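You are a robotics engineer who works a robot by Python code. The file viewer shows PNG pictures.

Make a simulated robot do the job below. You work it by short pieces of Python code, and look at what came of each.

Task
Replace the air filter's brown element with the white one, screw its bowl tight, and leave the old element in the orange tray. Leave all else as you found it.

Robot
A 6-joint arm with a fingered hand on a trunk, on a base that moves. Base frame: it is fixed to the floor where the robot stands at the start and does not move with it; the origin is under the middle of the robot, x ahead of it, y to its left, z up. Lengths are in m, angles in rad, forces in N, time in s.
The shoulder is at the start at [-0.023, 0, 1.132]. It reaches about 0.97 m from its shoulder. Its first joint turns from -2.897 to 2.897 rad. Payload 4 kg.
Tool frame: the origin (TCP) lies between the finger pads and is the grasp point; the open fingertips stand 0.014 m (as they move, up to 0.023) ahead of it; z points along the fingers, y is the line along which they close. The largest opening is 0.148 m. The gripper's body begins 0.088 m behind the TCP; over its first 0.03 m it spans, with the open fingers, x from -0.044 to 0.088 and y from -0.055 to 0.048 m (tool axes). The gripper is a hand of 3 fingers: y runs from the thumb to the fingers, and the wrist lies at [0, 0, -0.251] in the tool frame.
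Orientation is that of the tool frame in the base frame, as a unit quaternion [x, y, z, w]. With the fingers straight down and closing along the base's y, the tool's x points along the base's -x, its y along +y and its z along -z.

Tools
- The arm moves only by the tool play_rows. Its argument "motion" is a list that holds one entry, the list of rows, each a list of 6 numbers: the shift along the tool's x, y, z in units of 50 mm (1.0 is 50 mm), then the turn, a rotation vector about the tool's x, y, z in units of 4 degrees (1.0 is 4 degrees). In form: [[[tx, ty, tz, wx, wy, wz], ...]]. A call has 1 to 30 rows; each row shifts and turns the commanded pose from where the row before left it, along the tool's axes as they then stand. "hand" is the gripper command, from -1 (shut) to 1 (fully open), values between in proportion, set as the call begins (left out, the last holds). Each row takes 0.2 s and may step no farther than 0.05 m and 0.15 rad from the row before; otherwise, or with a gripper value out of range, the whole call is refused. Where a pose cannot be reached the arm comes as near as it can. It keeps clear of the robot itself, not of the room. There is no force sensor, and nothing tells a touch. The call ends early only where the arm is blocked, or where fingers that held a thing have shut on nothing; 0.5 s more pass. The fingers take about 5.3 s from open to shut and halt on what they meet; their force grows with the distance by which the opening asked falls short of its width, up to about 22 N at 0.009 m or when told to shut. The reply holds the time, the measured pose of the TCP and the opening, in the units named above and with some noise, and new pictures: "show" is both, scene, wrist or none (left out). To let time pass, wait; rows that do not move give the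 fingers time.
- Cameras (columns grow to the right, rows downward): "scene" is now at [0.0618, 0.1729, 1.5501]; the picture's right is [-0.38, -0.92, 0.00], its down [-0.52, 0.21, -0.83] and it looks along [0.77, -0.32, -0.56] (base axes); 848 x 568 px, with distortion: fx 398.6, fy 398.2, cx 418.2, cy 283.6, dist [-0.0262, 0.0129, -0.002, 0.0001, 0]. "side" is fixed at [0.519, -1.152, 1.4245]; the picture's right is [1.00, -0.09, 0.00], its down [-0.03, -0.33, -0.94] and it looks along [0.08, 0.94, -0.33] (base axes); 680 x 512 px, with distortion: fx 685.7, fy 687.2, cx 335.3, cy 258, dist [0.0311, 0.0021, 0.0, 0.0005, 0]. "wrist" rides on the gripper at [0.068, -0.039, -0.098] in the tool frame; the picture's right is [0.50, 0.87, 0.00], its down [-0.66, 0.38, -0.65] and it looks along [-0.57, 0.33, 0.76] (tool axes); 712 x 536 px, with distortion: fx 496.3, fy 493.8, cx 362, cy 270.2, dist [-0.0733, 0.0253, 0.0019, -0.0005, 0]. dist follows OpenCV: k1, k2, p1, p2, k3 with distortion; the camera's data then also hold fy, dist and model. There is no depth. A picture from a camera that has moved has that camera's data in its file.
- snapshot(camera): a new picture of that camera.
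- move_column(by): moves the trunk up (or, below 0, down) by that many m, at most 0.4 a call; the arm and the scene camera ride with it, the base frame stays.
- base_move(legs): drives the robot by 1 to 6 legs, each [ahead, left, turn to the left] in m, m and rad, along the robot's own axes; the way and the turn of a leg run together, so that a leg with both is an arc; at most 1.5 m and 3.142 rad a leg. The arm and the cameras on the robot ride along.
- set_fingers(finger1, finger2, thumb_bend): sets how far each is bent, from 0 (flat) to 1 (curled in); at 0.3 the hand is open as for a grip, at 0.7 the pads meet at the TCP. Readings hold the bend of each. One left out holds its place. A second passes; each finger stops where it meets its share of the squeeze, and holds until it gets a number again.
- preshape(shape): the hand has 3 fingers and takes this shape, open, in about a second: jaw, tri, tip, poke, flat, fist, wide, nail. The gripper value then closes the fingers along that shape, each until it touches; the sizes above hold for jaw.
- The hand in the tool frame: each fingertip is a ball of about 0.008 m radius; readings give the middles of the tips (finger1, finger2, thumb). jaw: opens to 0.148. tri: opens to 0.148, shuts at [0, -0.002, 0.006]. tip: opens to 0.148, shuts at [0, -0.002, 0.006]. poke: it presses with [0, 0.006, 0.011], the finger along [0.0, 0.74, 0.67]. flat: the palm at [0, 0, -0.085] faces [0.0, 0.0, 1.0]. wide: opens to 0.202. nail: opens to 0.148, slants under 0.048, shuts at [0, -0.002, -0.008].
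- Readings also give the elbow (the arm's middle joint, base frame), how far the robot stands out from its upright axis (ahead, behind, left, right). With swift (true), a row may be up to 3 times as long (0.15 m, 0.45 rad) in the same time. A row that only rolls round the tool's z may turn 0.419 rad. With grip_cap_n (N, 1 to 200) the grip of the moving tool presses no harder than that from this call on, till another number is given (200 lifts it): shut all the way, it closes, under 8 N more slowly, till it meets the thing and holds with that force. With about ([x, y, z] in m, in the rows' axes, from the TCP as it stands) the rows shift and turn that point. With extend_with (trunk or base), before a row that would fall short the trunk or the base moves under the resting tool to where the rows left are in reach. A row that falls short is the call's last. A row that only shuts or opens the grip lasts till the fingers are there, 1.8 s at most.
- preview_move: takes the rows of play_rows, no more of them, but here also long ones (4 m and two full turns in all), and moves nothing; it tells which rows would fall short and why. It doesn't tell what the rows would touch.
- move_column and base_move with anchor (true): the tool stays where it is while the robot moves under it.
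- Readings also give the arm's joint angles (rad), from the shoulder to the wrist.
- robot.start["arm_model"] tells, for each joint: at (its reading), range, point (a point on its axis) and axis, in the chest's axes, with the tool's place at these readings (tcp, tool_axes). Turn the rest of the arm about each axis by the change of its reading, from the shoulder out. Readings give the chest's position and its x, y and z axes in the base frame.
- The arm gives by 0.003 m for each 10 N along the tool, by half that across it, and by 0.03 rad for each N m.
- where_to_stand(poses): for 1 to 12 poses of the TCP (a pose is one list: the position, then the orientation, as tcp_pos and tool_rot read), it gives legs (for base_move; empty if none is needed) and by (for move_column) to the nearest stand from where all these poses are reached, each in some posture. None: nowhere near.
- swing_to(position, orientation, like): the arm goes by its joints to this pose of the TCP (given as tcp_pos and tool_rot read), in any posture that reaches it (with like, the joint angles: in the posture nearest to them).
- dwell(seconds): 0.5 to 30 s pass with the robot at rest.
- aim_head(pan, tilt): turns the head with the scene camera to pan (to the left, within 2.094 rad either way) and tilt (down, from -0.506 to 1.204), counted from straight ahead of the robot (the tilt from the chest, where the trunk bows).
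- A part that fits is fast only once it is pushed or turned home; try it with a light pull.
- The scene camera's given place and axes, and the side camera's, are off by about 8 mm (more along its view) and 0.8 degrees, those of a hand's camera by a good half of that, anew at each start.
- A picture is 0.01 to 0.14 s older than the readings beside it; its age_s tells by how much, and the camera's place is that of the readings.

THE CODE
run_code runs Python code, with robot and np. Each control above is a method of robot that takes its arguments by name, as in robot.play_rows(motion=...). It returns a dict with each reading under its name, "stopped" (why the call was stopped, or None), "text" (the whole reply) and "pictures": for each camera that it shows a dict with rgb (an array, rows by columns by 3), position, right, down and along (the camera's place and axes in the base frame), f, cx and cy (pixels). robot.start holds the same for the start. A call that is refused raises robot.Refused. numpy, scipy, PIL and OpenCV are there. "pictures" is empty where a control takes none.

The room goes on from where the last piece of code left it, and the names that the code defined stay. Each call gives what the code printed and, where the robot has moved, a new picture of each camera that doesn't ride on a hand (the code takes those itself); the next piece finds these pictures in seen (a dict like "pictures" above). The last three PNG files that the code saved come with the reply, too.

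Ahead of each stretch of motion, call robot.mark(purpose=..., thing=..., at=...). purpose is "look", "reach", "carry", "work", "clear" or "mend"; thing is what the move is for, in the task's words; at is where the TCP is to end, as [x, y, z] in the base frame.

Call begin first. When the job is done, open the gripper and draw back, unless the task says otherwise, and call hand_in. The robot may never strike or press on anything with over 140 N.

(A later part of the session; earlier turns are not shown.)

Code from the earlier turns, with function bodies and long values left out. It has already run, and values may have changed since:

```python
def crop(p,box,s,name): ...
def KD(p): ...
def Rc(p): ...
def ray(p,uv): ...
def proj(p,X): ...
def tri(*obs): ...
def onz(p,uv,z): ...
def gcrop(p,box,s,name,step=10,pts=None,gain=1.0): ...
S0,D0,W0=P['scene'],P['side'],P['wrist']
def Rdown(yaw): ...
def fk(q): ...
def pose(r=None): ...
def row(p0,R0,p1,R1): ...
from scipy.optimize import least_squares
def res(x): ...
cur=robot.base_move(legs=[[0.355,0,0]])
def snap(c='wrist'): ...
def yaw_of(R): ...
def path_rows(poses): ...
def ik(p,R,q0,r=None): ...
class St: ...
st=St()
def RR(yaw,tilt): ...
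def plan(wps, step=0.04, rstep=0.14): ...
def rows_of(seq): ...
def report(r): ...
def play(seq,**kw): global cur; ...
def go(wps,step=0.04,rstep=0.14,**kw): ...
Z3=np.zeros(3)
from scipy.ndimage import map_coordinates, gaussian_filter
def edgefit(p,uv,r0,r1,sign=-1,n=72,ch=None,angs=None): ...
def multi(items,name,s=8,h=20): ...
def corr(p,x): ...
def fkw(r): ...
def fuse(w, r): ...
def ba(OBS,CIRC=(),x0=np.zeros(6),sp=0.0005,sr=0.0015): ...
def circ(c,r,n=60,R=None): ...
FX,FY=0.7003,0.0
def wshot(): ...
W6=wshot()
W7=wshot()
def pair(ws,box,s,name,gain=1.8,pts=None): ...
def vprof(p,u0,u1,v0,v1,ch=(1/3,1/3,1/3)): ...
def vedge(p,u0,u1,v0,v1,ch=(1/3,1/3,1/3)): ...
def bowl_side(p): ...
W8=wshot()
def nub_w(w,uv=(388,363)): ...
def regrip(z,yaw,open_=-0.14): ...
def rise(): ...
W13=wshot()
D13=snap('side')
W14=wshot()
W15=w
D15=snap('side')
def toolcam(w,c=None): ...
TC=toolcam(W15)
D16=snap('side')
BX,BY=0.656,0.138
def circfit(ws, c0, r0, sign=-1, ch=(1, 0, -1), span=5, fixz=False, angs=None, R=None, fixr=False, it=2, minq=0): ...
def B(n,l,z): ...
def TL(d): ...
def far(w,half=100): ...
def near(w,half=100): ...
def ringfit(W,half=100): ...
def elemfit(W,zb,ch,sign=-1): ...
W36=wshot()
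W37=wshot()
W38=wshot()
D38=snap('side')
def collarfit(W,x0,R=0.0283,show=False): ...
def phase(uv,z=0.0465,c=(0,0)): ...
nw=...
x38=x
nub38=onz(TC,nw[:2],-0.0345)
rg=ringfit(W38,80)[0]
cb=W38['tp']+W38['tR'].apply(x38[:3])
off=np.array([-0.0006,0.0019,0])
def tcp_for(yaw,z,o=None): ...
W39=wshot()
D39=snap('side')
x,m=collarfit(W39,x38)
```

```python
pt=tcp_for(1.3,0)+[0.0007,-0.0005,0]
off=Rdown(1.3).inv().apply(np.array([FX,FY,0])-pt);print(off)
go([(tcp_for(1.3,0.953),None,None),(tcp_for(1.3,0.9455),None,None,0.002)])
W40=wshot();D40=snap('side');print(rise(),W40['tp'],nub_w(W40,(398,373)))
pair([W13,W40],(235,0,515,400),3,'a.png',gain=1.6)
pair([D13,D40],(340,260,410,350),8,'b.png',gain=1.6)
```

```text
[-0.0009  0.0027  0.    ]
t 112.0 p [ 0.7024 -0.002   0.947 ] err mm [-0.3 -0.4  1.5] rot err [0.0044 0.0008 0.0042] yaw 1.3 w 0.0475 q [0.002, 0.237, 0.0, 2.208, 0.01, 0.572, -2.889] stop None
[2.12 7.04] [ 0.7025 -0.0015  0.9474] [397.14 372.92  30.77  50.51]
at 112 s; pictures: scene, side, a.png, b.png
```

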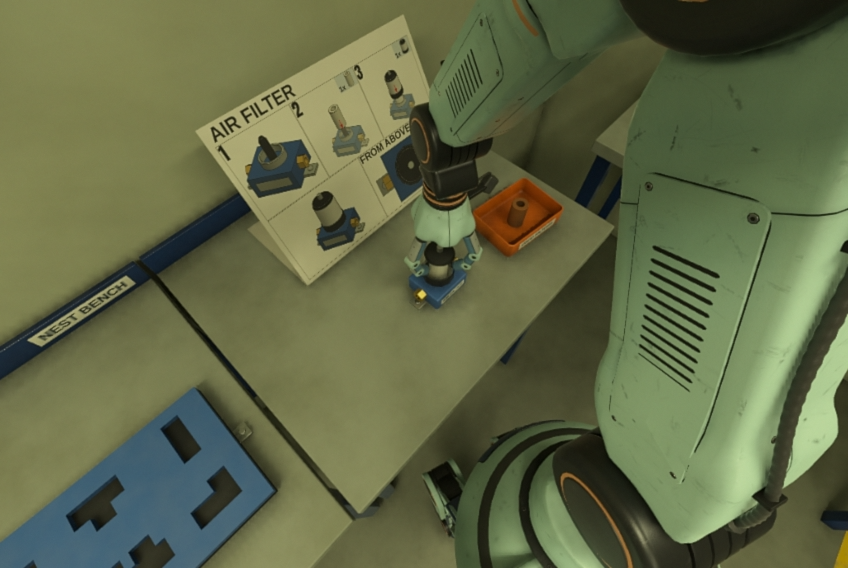

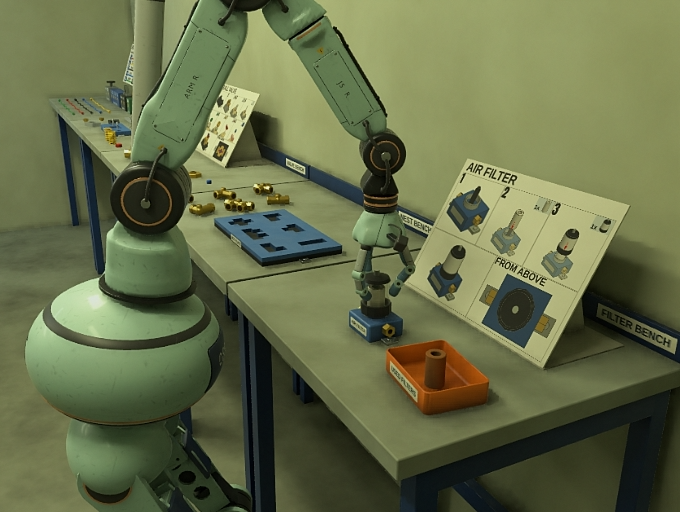

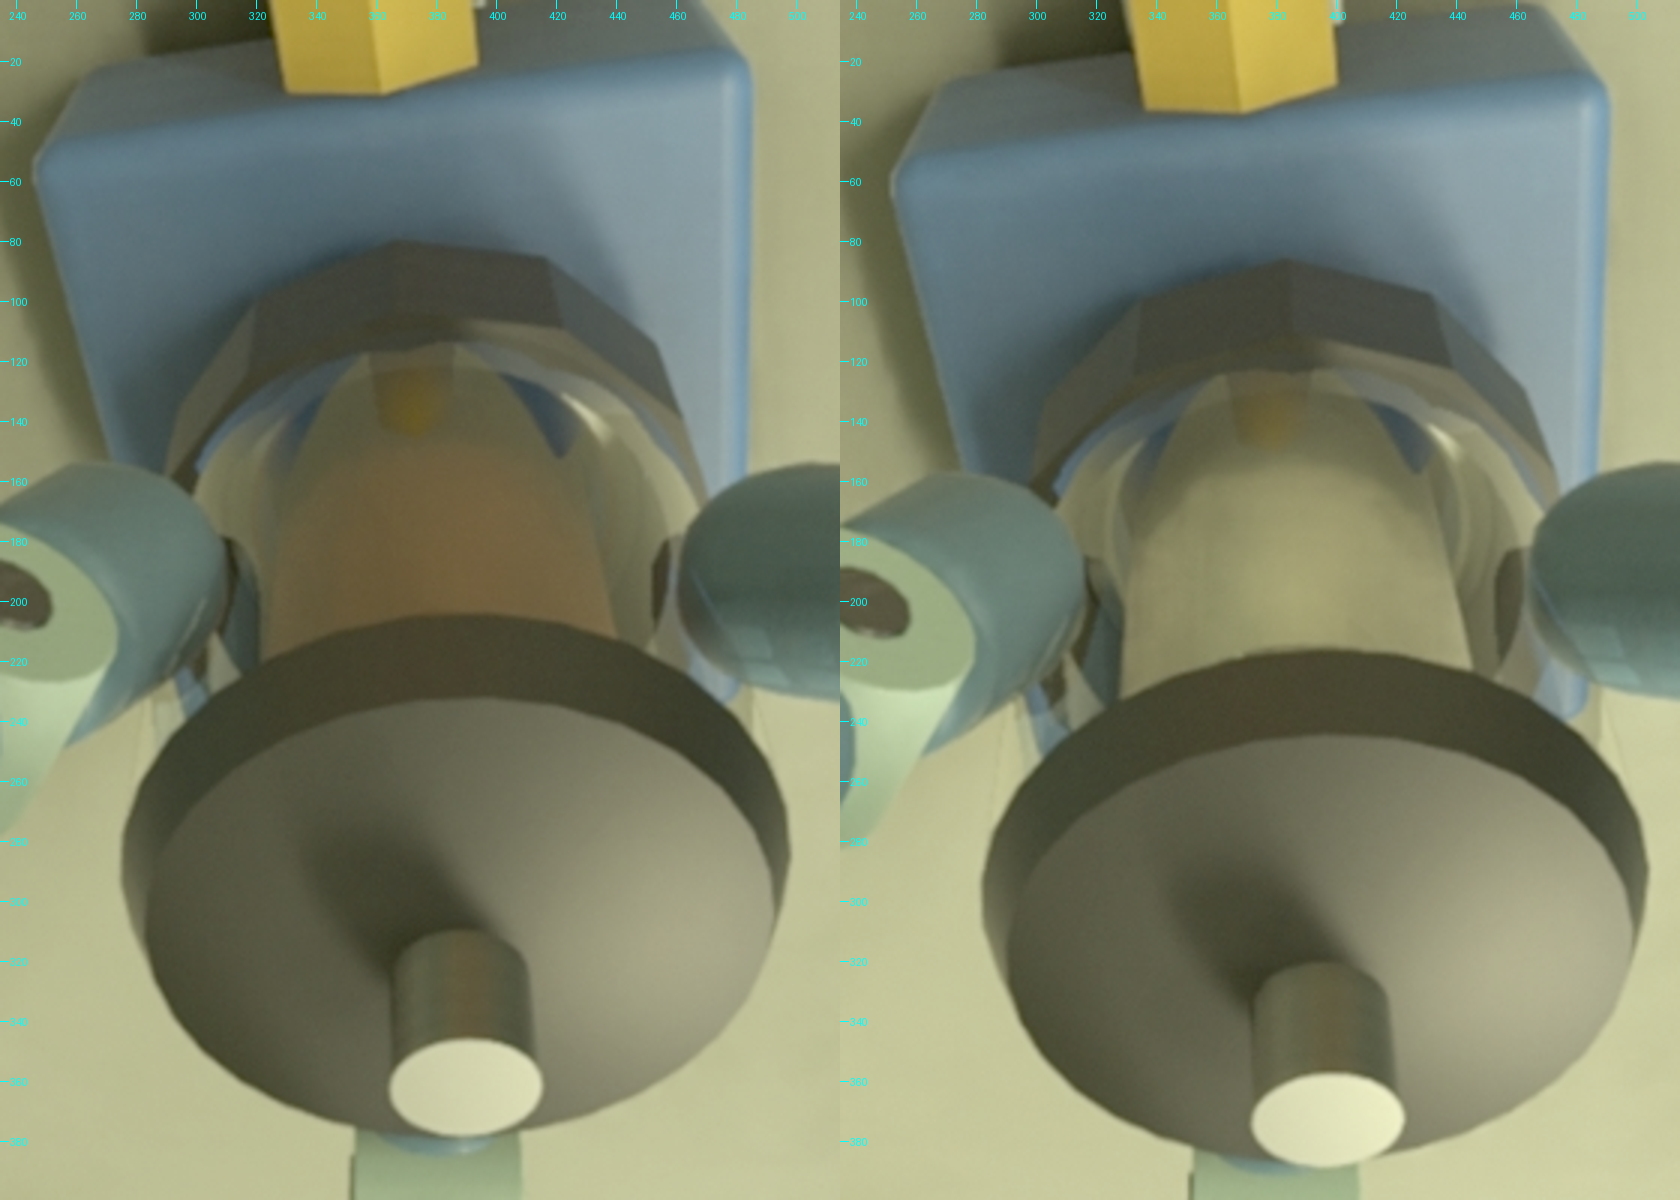

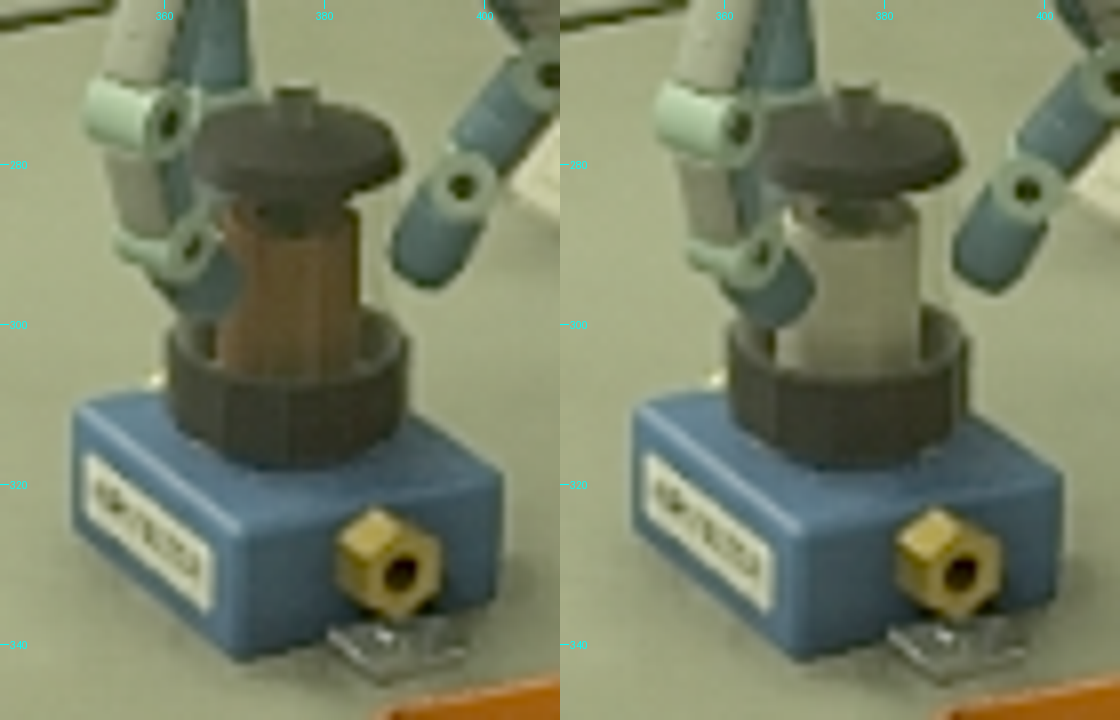

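```python
def screw(y1,z1,o,rstep=0.149,**kw):
    y0_,z0_=st.yaw,st.p[2]; n=int(np.ceil(abs(y1-y0_)/rstep))
    seq=[(st.p.copy(),st.yaw,st.tilt.copy())]+[(tcp_for(y0_+(y1-y0_)*i/n,z0_+(z1-z0_)*i/n,o),y0_+(y1-y0_)*i/n,Z3) for i in range(1,n+1)]
    return play(seq,**kw)
robot.mark(purpose='work',thing="screw the air filter's bowl tight",at=[FX,FY,0.942])
off=np.array([-0.0009,0.0025,0])
screw(-1.575,0.9443,off)
W41=wshot();print(rise(),W41['tp'],nub_w(W41,(398,373)))
if not cur['stopped']:
    screw(-4.45,0.9434,off)
W42=wshot();D42=snap('side');print(rise(),W42['tp'],nub_w(W42,(398,373)))
pair([W14,W42],(235,0,515,400),3,'a.png',gain=1.6)
pair([D0,D40,D42],(345,260,405,350),8,'b.png',gain=1.6)
```

```text
t 116.7 p [0.6976 0.0011 0.9464] err mm [-0.2  0.2  2.1] rot err [ 0.0014 -0.0042  0.0042] yaw -1.575 w 0.0475 q [-0.01, 0.229, 0.0, 2.229, -0.005, 0.555, 0.012] stop None
[1.91 5.8 ] [0.6975 0.0014 0.9467] [397.6  376.29  37.64  54.36]
t 121.0 p [0.7026 0.0001 0.9461] err mm [-0.3  0.3  2.7] rot err [-0.0024 -0.0032  0.0042] yaw -4.45 w 0.0475 q [-0.007, 0.241, 0.0, 2.21, -0.007, 0.562, 2.883] stop None
[1.88 4.79] [ 0.7031 -0.0002  0.946 ] [397.92 374.07  32.75  51.73]
at 121 s; pictures: scene, side, a.png, b.png
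```

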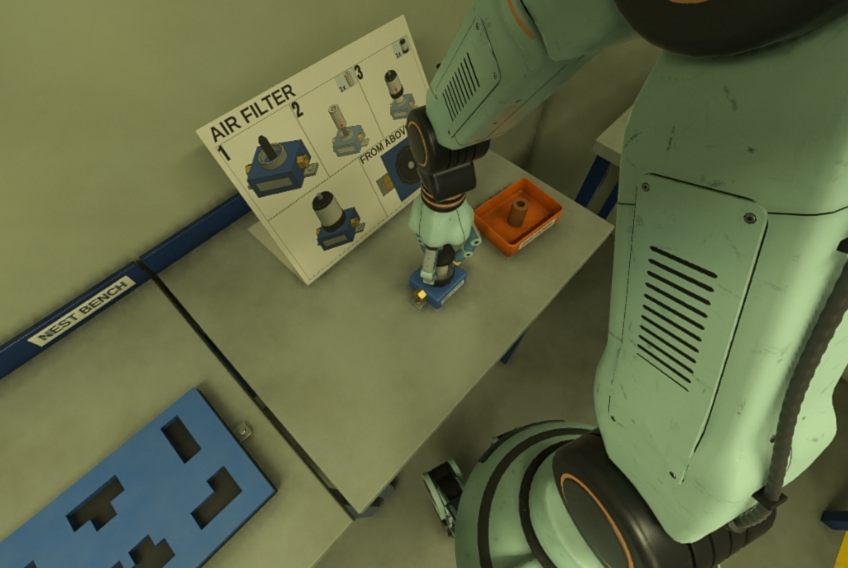

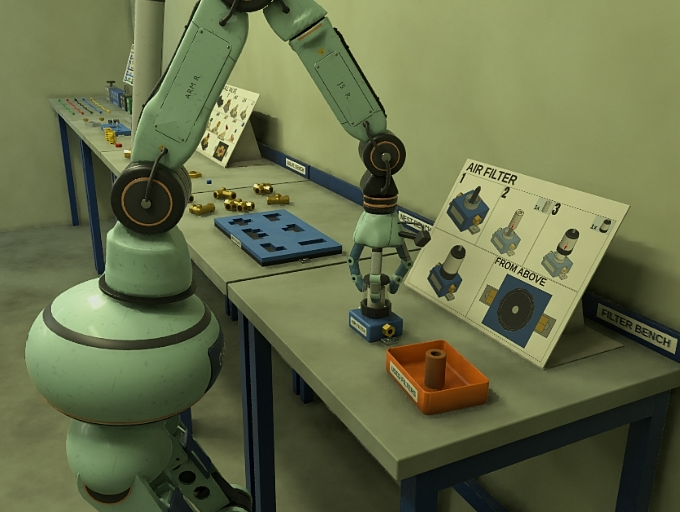

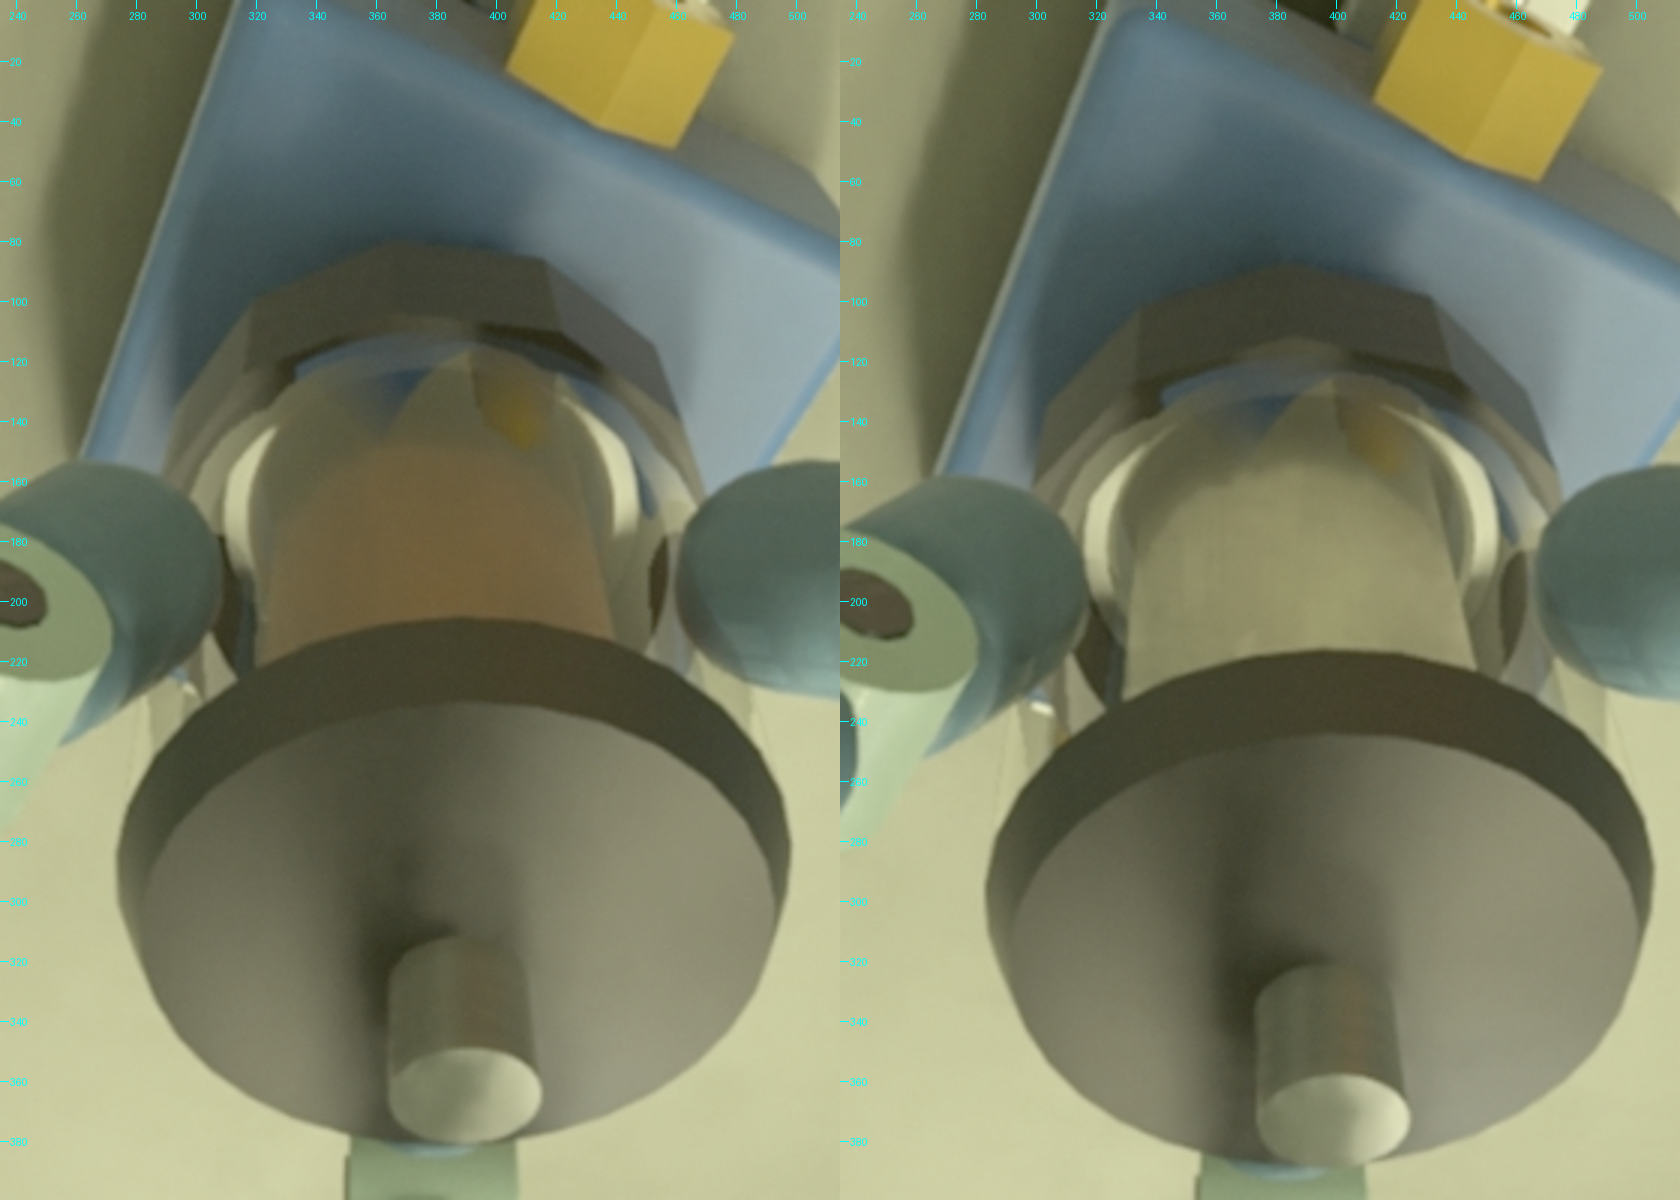

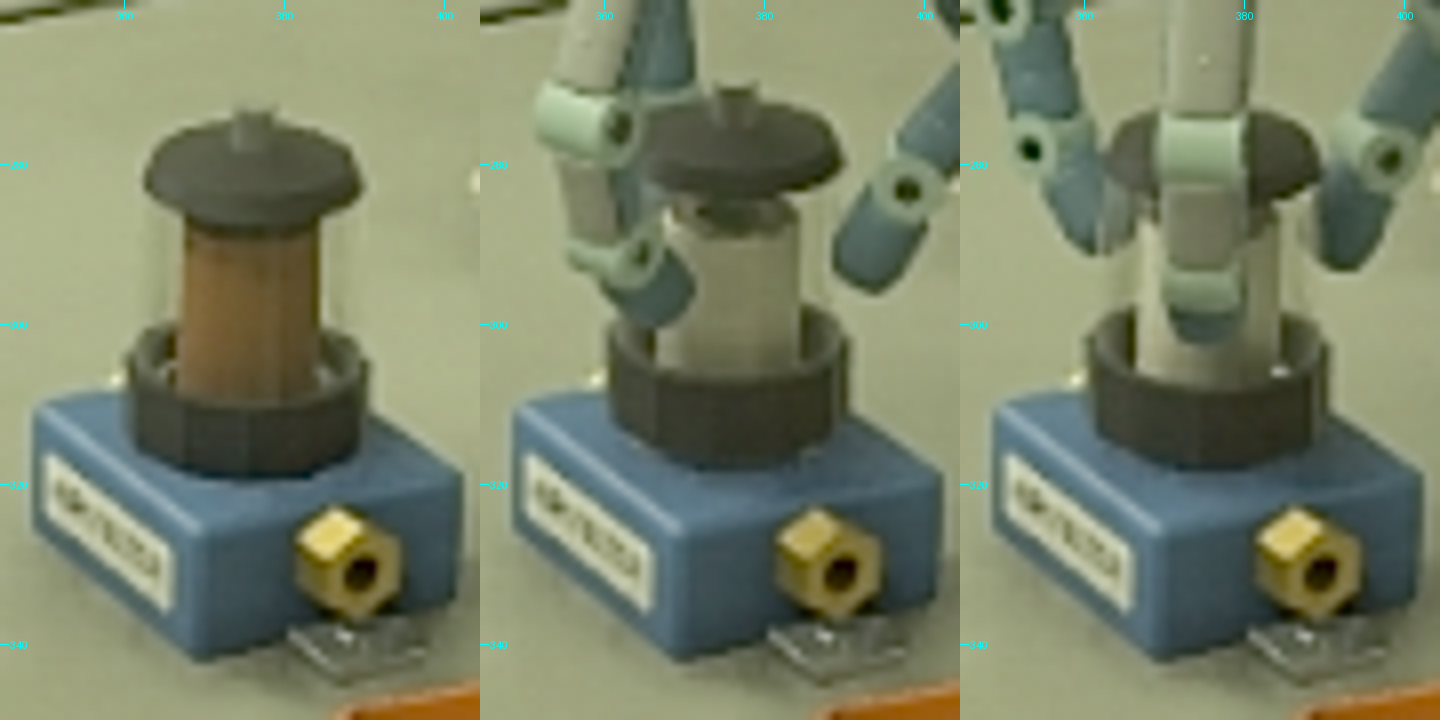

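```python
def regrip(z,yaw,open_=-0.14):
    go([([st.p[0],st.p[1],z],None,None),(None,None,None),([FX,FY,z],None,None)],hand=open_)
    assert cur['grip_width']>0.056, cur['text']
    go([(None,yaw,None)],rstep=0.41)
    go([(None,None,None)],hand=-1)
shots=[]
for z in (0.9462,0.9444):
    regrip(z,1.30)
    w=wshot();print('grip',rise(),w['tp'],nub_w(w,(389,366)));shots.append(w)
    screw(-1.575,z-0.0013,Z3)
    if cur['stopped']: break
    screw(-4.45,z-0.0022,Z3)
    w=wshot();print('end',rise(),w['tp'],nub_w(w,(389,366)));shots.append(w)
    if cur['stopped']: break
pair(shots,(275,40,505,400),2,'a.png',gain=1.8)
pair([D0,D42,snap('side')],(345,260,405,350),8,'b.png',gain=1.6)
```

```text
t 122.0 p [0.6986 0.0012 0.9447] err mm [-1.7  1.2 -1.5] rot err [-0.0028 -0.0004  0.0014] yaw -4.45 w 0.0664 q [-0.007, 0.232, 0.0, 2.225, -0.005, 0.557, 2.887] stop None
t 125.5 p [0.6995 0.0004 0.9454] err mm [-0.8  0.4 -0.8] rot err [ 0.0012 -0.0016  0.0042] yaw 1.3 w 0.0646 q [-0.005, 0.232, 0.0, 2.222, 0.002, 0.56, -2.876] stop None
t 127.0 p [ 0.6999 -0.0002  0.9442] err mm [-0.4 -0.2 -2. ] rot err [ 0.0016  0.0012 -0.0002] yaw 1.3 w 0.0483 q [-0.005, 0.234, 0.0, 2.22, 0.003, 0.56, -2.873] stop None
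grip [1.88 5.17] [ 0.7001 -0.      0.9451] [386.73 366.53  32.01  51.69]
t 131.4 p [ 0.7003 -0.0003  0.9445] err mm [ 0.  -0.3 -0.4] rot err [-0.0014 -0.0014 -0.0015] yaw -1.575 w 0.0483 q [-0.005, 0.237, 0.0, 2.222, -0.002, 0.555, 0.01] stop None
t 135.8 p [0.699  0.0005 0.9437] err mm [-1.3  0.5 -0.3] rot err [ 0.004   0.002  -0.0058] yaw -4.45 w 0.0482 q [-0.007, 0.237, 0.0, 2.222, 0.0, 0.555, 2.889] stop None
end [1.58 2.7 ] [0.6995 0.     0.944 ] [386.85 366.35  34.21  49.98]
t 137.1 p [0.6993 0.001  0.9439] err mm [-1.   1.  -0.5] rot err [ 0.      0.     -0.0014] yaw -4.45 w 0.065 q [-0.005, 0.237, 0.0, 2.222, 0.0, 0.559, 2.882] stop None
t 140.6 p [0.699  0.0014 0.9442] err mm [-1.3  1.4 -0.2] rot err [0.0044 0.0008 0.0042] yaw 1.3 w 0.065 q [-0.007, 0.236, 0.0, 2.224, 0.002, 0.557, -2.875] stop None
t 142.1 p [0.6992 0.0013 0.9439] err mm [-1.1  1.3 -0.5] rot err [ 0.0032  0.0024 -0.003 ] yaw 1.3 w 0.0478 q [-0.007, 0.237, 0.0, 2.224, 0.002, 0.555, -2.868] stop None
grip [1.57 3.08] [0.6989 0.0011 0.9439] [383.93 361.81  33.2   47.98]
t 146.5 p [ 0.7002 -0.      0.9426] err mm [-0.1 -0.  -0.5] rot err [-0.0014 -0.0042 -0.0043] yaw -1.575 w 0.0481 q [-0.007, 0.241, 0.0, 2.222, -0.007, 0.548, 0.019] stop None
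t 150.8 p [ 0.6998 -0.0004  0.9412] err mm [-0.5 -0.4 -1. ] rot err [-0.0004  0.0028 -0.0042] yaw -4.45 w 0.0481 q [-0.005, 0.244, 0.0, 2.222, 0.002, 0.552, 2.883] stop None
end [0.29 0.94] [0.6995 0.0003 0.9417] [387.92 365.88  35.17  49.68]
at 151 s; pictures: scene, side, a.png, b.png
```

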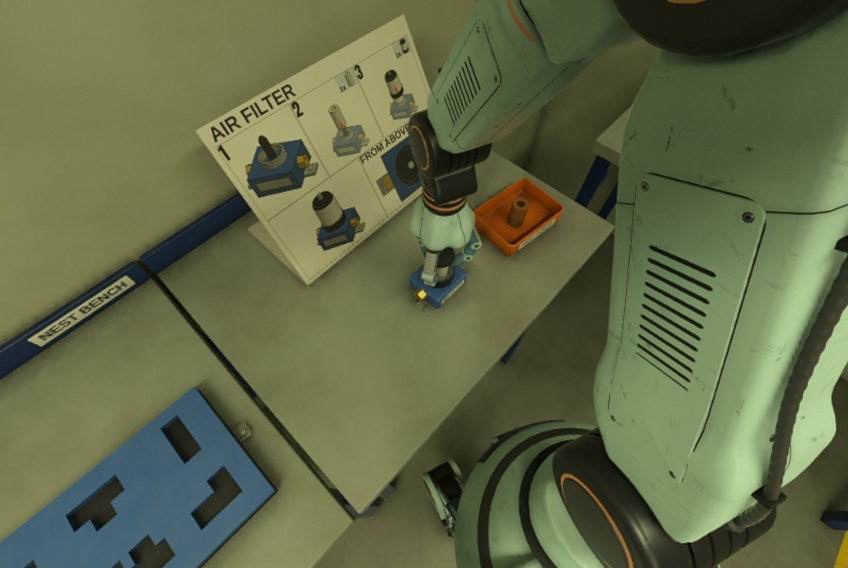

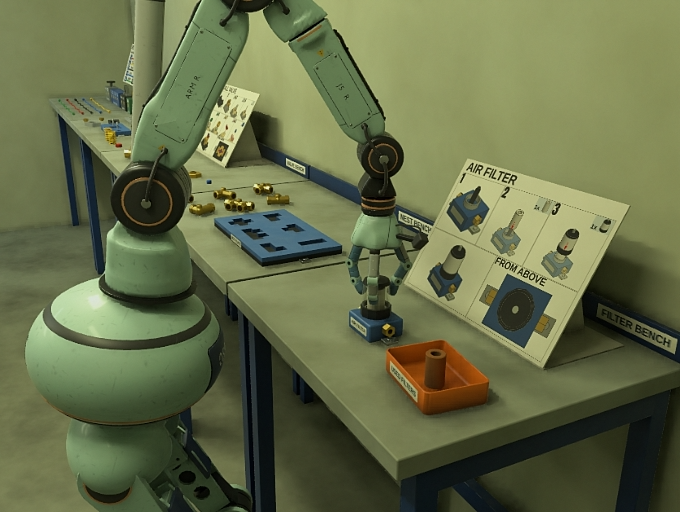

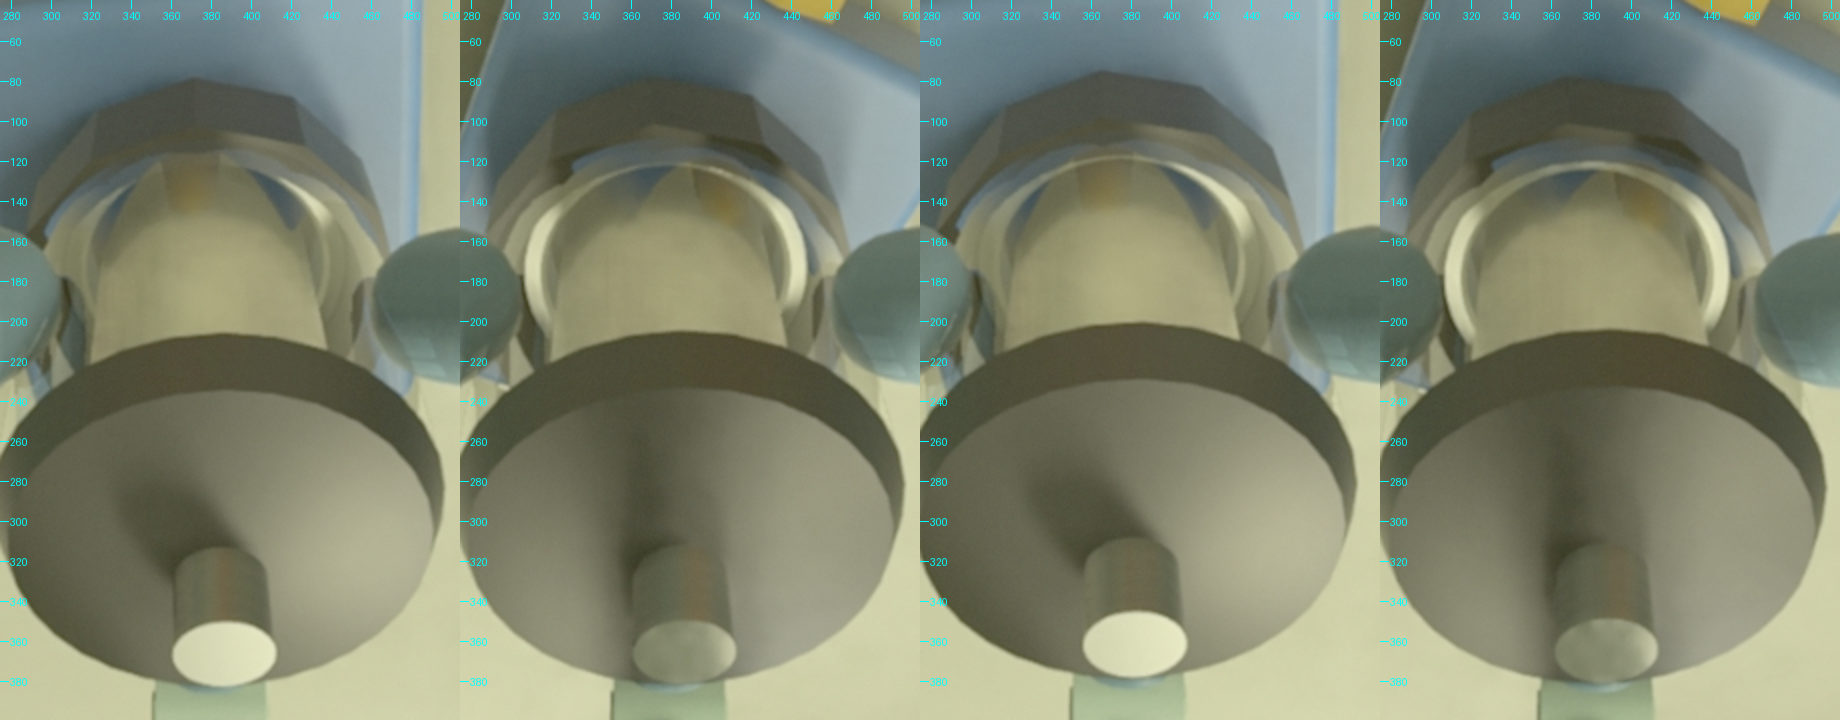

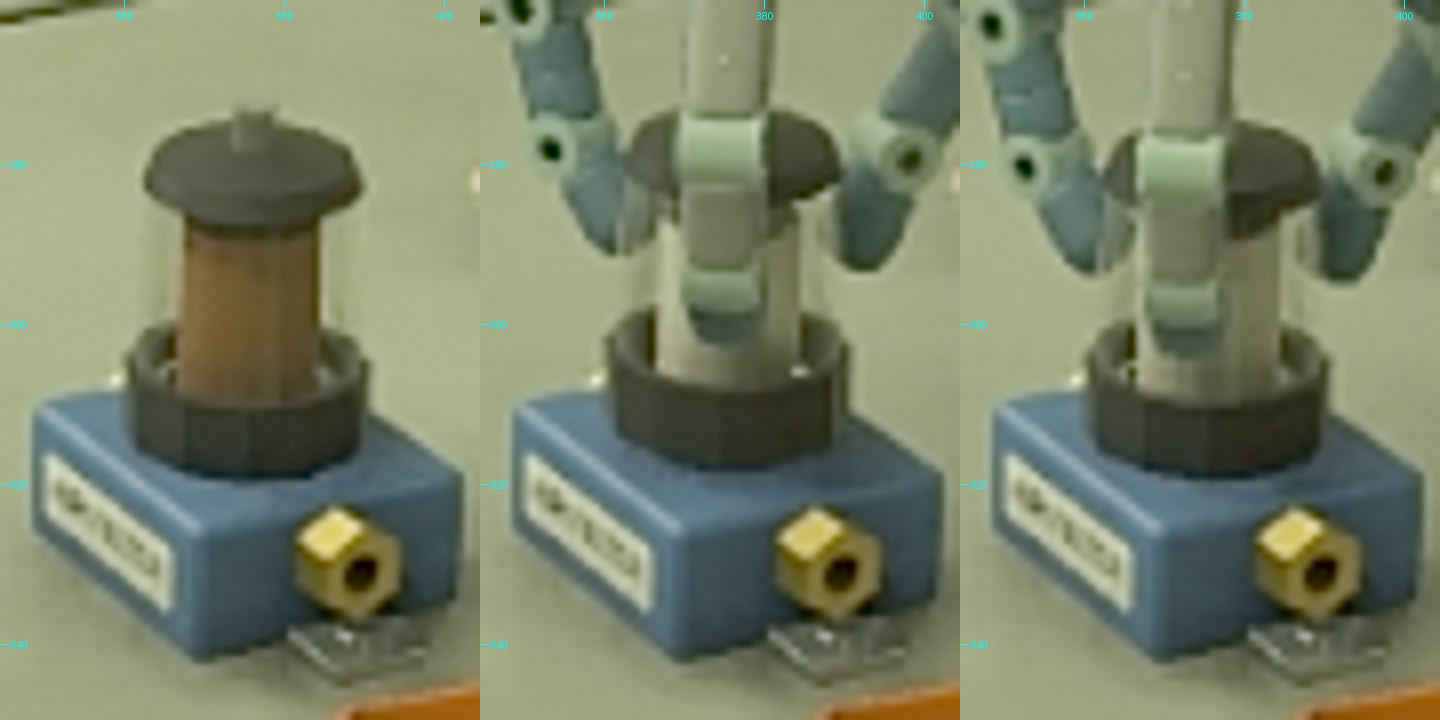

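```python
def collar_phase(W,c=(0,0.0),R=0.0283):
    rgb=W['rgb'].astype(float); g=gaussian_filter(np.log(rgb[...,2]+5)-0.5*np.log(rgb[...,0]+5),0.8)
    acam=np.arctan2(TC['position'][1],TC['position'][0]); A=acam+np.radians(np.arange(-62,63,1.0)); rr=[]
    for a in A:
        rs=np.arange(0.0255,0.0315,0.00003); uv=proj(TC,np.c_[rs*np.cos(a),rs*np.sin(a),0*rs+0.0465])
        v=map_coordinates(g,[uv[:,1],uv[:,0]],order=3,prefilter=False); rr.append(rs[np.argmax(np.gradient(v))])
    rr=np.array(rr); best=None
    for ph in np.arange(0,np.pi/6,0.004):
        poly=R*np.cos(np.pi/12)/np.cos((A-ph)%(np.pi/6)-np.pi/12)
        M=np.c_[np.ones_like(A),np.cos(A),np.sin(A)]; y=rr-poly; wt=np.ones_like(y)
        for _ in range(3):
            co=np.linalg.lstsq(M*wt[:,None],y*wt,rcond=None)[0]; e=y-M@co; wt=1/np.sqrt(1+(e/0.0003)**2)
        sc=np.minimum(np.abs(e),0.0006).mean()
        if best is None or sc<best[1]: best=(ph,sc)
    return round(best[0],3),round(best[1]*1000,3)
print([collar_phase(w) for w in [W6,W7,W8]+shots])
regrip(0.9425,0.2)
w=wshot();ph0=collar_phase(w)[0];print('grip',rise(),ph0);fin=[w]
for y in (-1.1,-1.4,-1.7,-2.0,-2.3,-2.6,-2.9,-3.2,-3.5):
    screw(y,0.9422-0.002*(0.2-y)/(2*np.pi),Z3,rstep=0.149 if y==-1.1 else 0.101)
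    w=wshot();fin.append(w);ph=collar_phase(w);sl=(ph[0]-ph0+np.pi/12)%(np.pi/6)-np.pi/12
    lag=(w['tR']*RR(st.yaw,st.tilt).inv()).as_rotvec()[2]
    print('  ',rise(),ph,'slip',round(sl,3),'lag',round(lag,4))
    if abs(sl)>0.04 or lag>0.018 or cur['stopped']: break
pair([fin[0]]+fin[-2:],(275,40,505,400),2,'a.png',gain=1.8)
pair([D0,snap('side')],(345,260,405,350),8,'b.png',gain=1.6)
```

```text
[(np.float64(0.408), np.float64(0.086)), (np.float64(0.38), np.float64(0.069)), (np.float64(0.388), np.float64(0.118)), (np.float64(0.44), np.float64(0.143)), (np.float64(0.436), np.float64(0.077)), (np.float64(0.368), np.float64(0.331)), (np.float64(0.4), np.float64(0.067))]
t 152.1 p [0.6999 0.0006 0.9427] err mm [-0.4  0.6  0.2] rot err [ 0.0028  0.0004 -0.003 ] yaw -4.45 w 0.0658 q [-0.005, 0.241, 0.0, 2.224, 0.0, 0.553, 2.883] stop None
t 155.0 p [0.7001 0.0007 0.9428] err mm [-0.2  0.7  0.3] rot err [0.008  0.0008 0.0003] yaw 0.2 w 0.0662 q [-0.003, 0.241, 0.0, 2.224, 0.01, 0.552, -1.78] stop None
t 156.6 p [0.7002 0.0005 0.9423] err mm [-0.1  0.5 -0.2] rot err [ 0.0062 -0.0014 -0.0076] yaw 0.2 w 0.0485 q [-0.003, 0.243, 0.0, 2.224, 0.009, 0.55, -1.775] stop None
grip [0.26 1.33] 0.304
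t 158.8 p [0.7003 0.0011 0.942 ] err mm [0.  1.1 0.2] rot err [ 0.0045 -0.0004 -0.0083] yaw -1.1 w 0.0485 q [-0.003, 0.244, 0.0, 2.222, 0.01, 0.548, -0.473] stop None
   [-0.01  0.92] (np.float64(0.284), np.float64(0.057)) slip -0.02 lag -0.0076
t 159.8 p [0.7004 0.0006 0.9421] err mm [0.1 0.6 0.4] rot err [ 0.0059 -0.0023  0.0034] yaw -1.4 w 0.0482 q [-0.002, 0.243, 0.0, 2.224, 0.009, 0.546, -0.182] stop None
   [0.07 1.03] (np.float64(0.252), np.float64(0.073)) slip -0.052 lag 0.0024
at 160 s; pictures: scene, side, a.png, b.png
```

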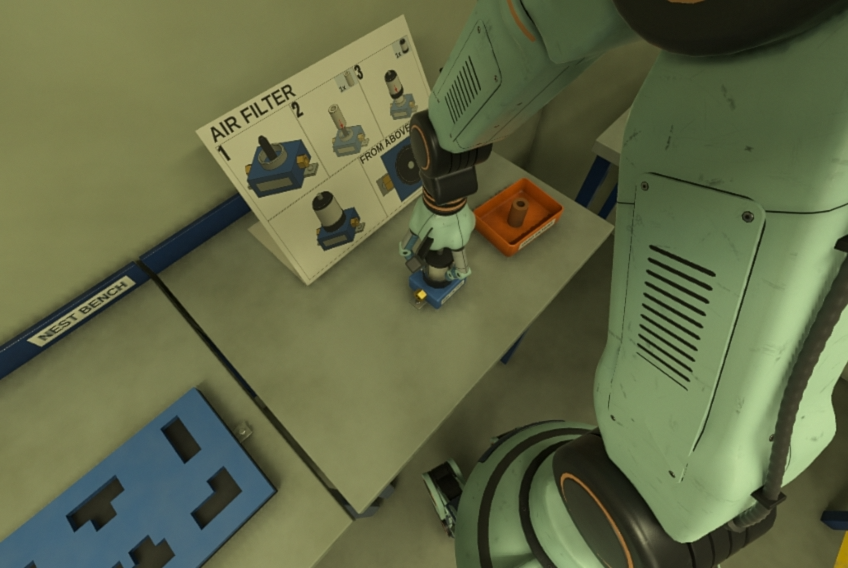

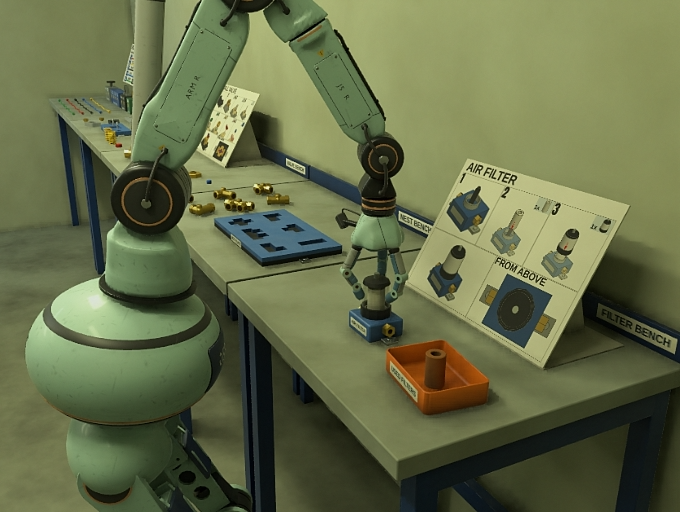

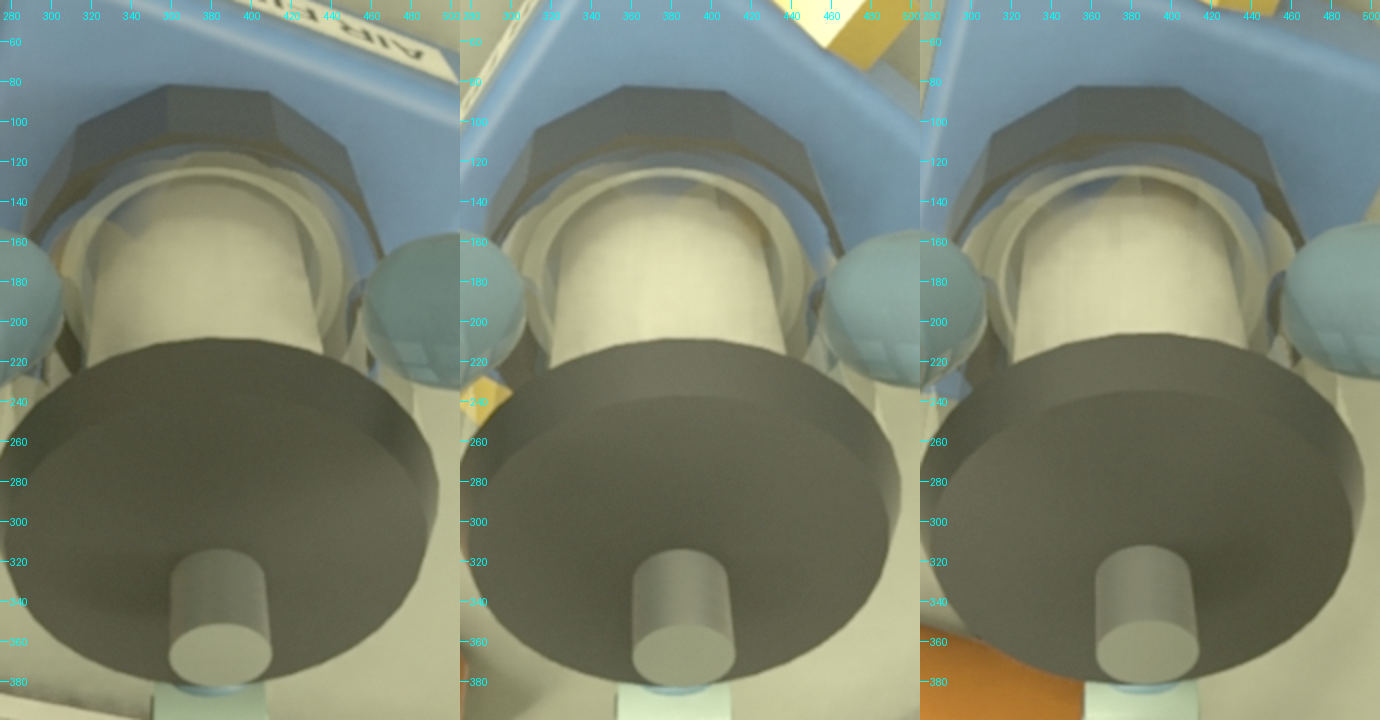

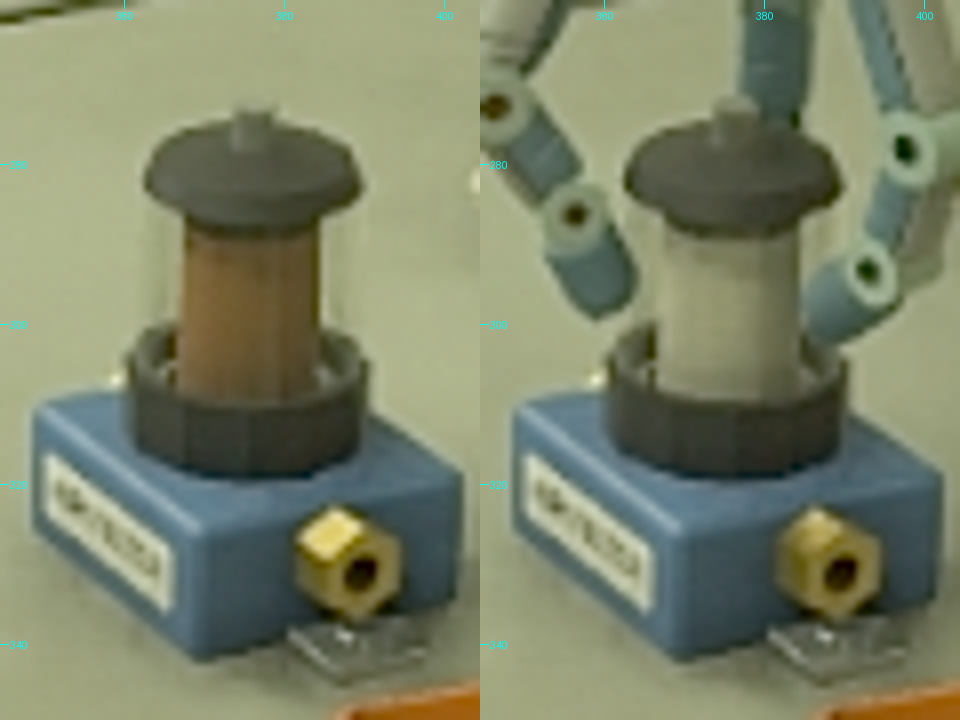

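```python
def world_angle(w):
    return yaw_of(w['tR'])-collar_phase(w)[0]
prev=world_angle(fin[-1])
for y in (-1.55,-1.7,-1.85,-2.0):
    screw(y,0.9415,Z3,rstep=0.051)
    w=wshot();fin.append(w);a=world_angle(w);da=(a-prev+np.pi/12)%(np.pi/6)-np.pi/12;prev=a
    lag=(w['tR']*RR(st.yaw,st.tilt).inv()).as_rotvec()[2]
    print('  ',rise(),collar_phase(w),'bowl turned',round(da,3),'lag',round(lag,4),cur['fingertips'])
    if abs(da)<0.04 or cur['stopped']: break
print('start angle mod 30deg',world_angle(W6)%(np.pi/6),'now',prev%(np.pi/6))
pair(fin[-3:],(255,40,525,400),2,'a.png',gain=1.8)
pair([D0,snap('side')],(345,260,405,350),8,'b.png',gain=1.6)
```

```text
t 160.7 p [0.7004 0.0007 0.942 ] err mm [0.1 0.7 0.5] rot err [ 0.     -0.0028  0.0018] yaw -1.55 w 0.0482 q [-0.005, 0.243, 0.0, 2.224, -0.002, 0.546, -0.019] stop None
   [0.04 1.  ] (np.float64(0.264), np.float64(0.066)) bowl turned -0.163 lag 0.0012 [[0.0264, 0.0135, 0.005], [-0.0251, 0.0165, 0.0051], [-0.0003, -0.03, 0.0046]]
t 161.9 p [ 0.6992 -0.0007  0.9421] err mm [-1.1 -0.7  0.6] rot err [ 0.0026 -0.003   0.0217] yaw -1.7 w 0.0477 q [-0.002, 0.243, 0.0, 2.224, 0.005, 0.545, 0.101] stop None
   [0.06 1.01] (np.float64(0.148), np.float64(0.072)) bowl turned -0.014 lag 0.021 [[0.0281, 0.0124, 0.0045], [-0.0233, 0.0187, 0.0042], [-0.0003, -0.03, 0.0046]]
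start angle mod 30deg 0.374912110713874 now 0.26744336282846715
at 162 s; pictures: scene, side, a.png, b.png
```

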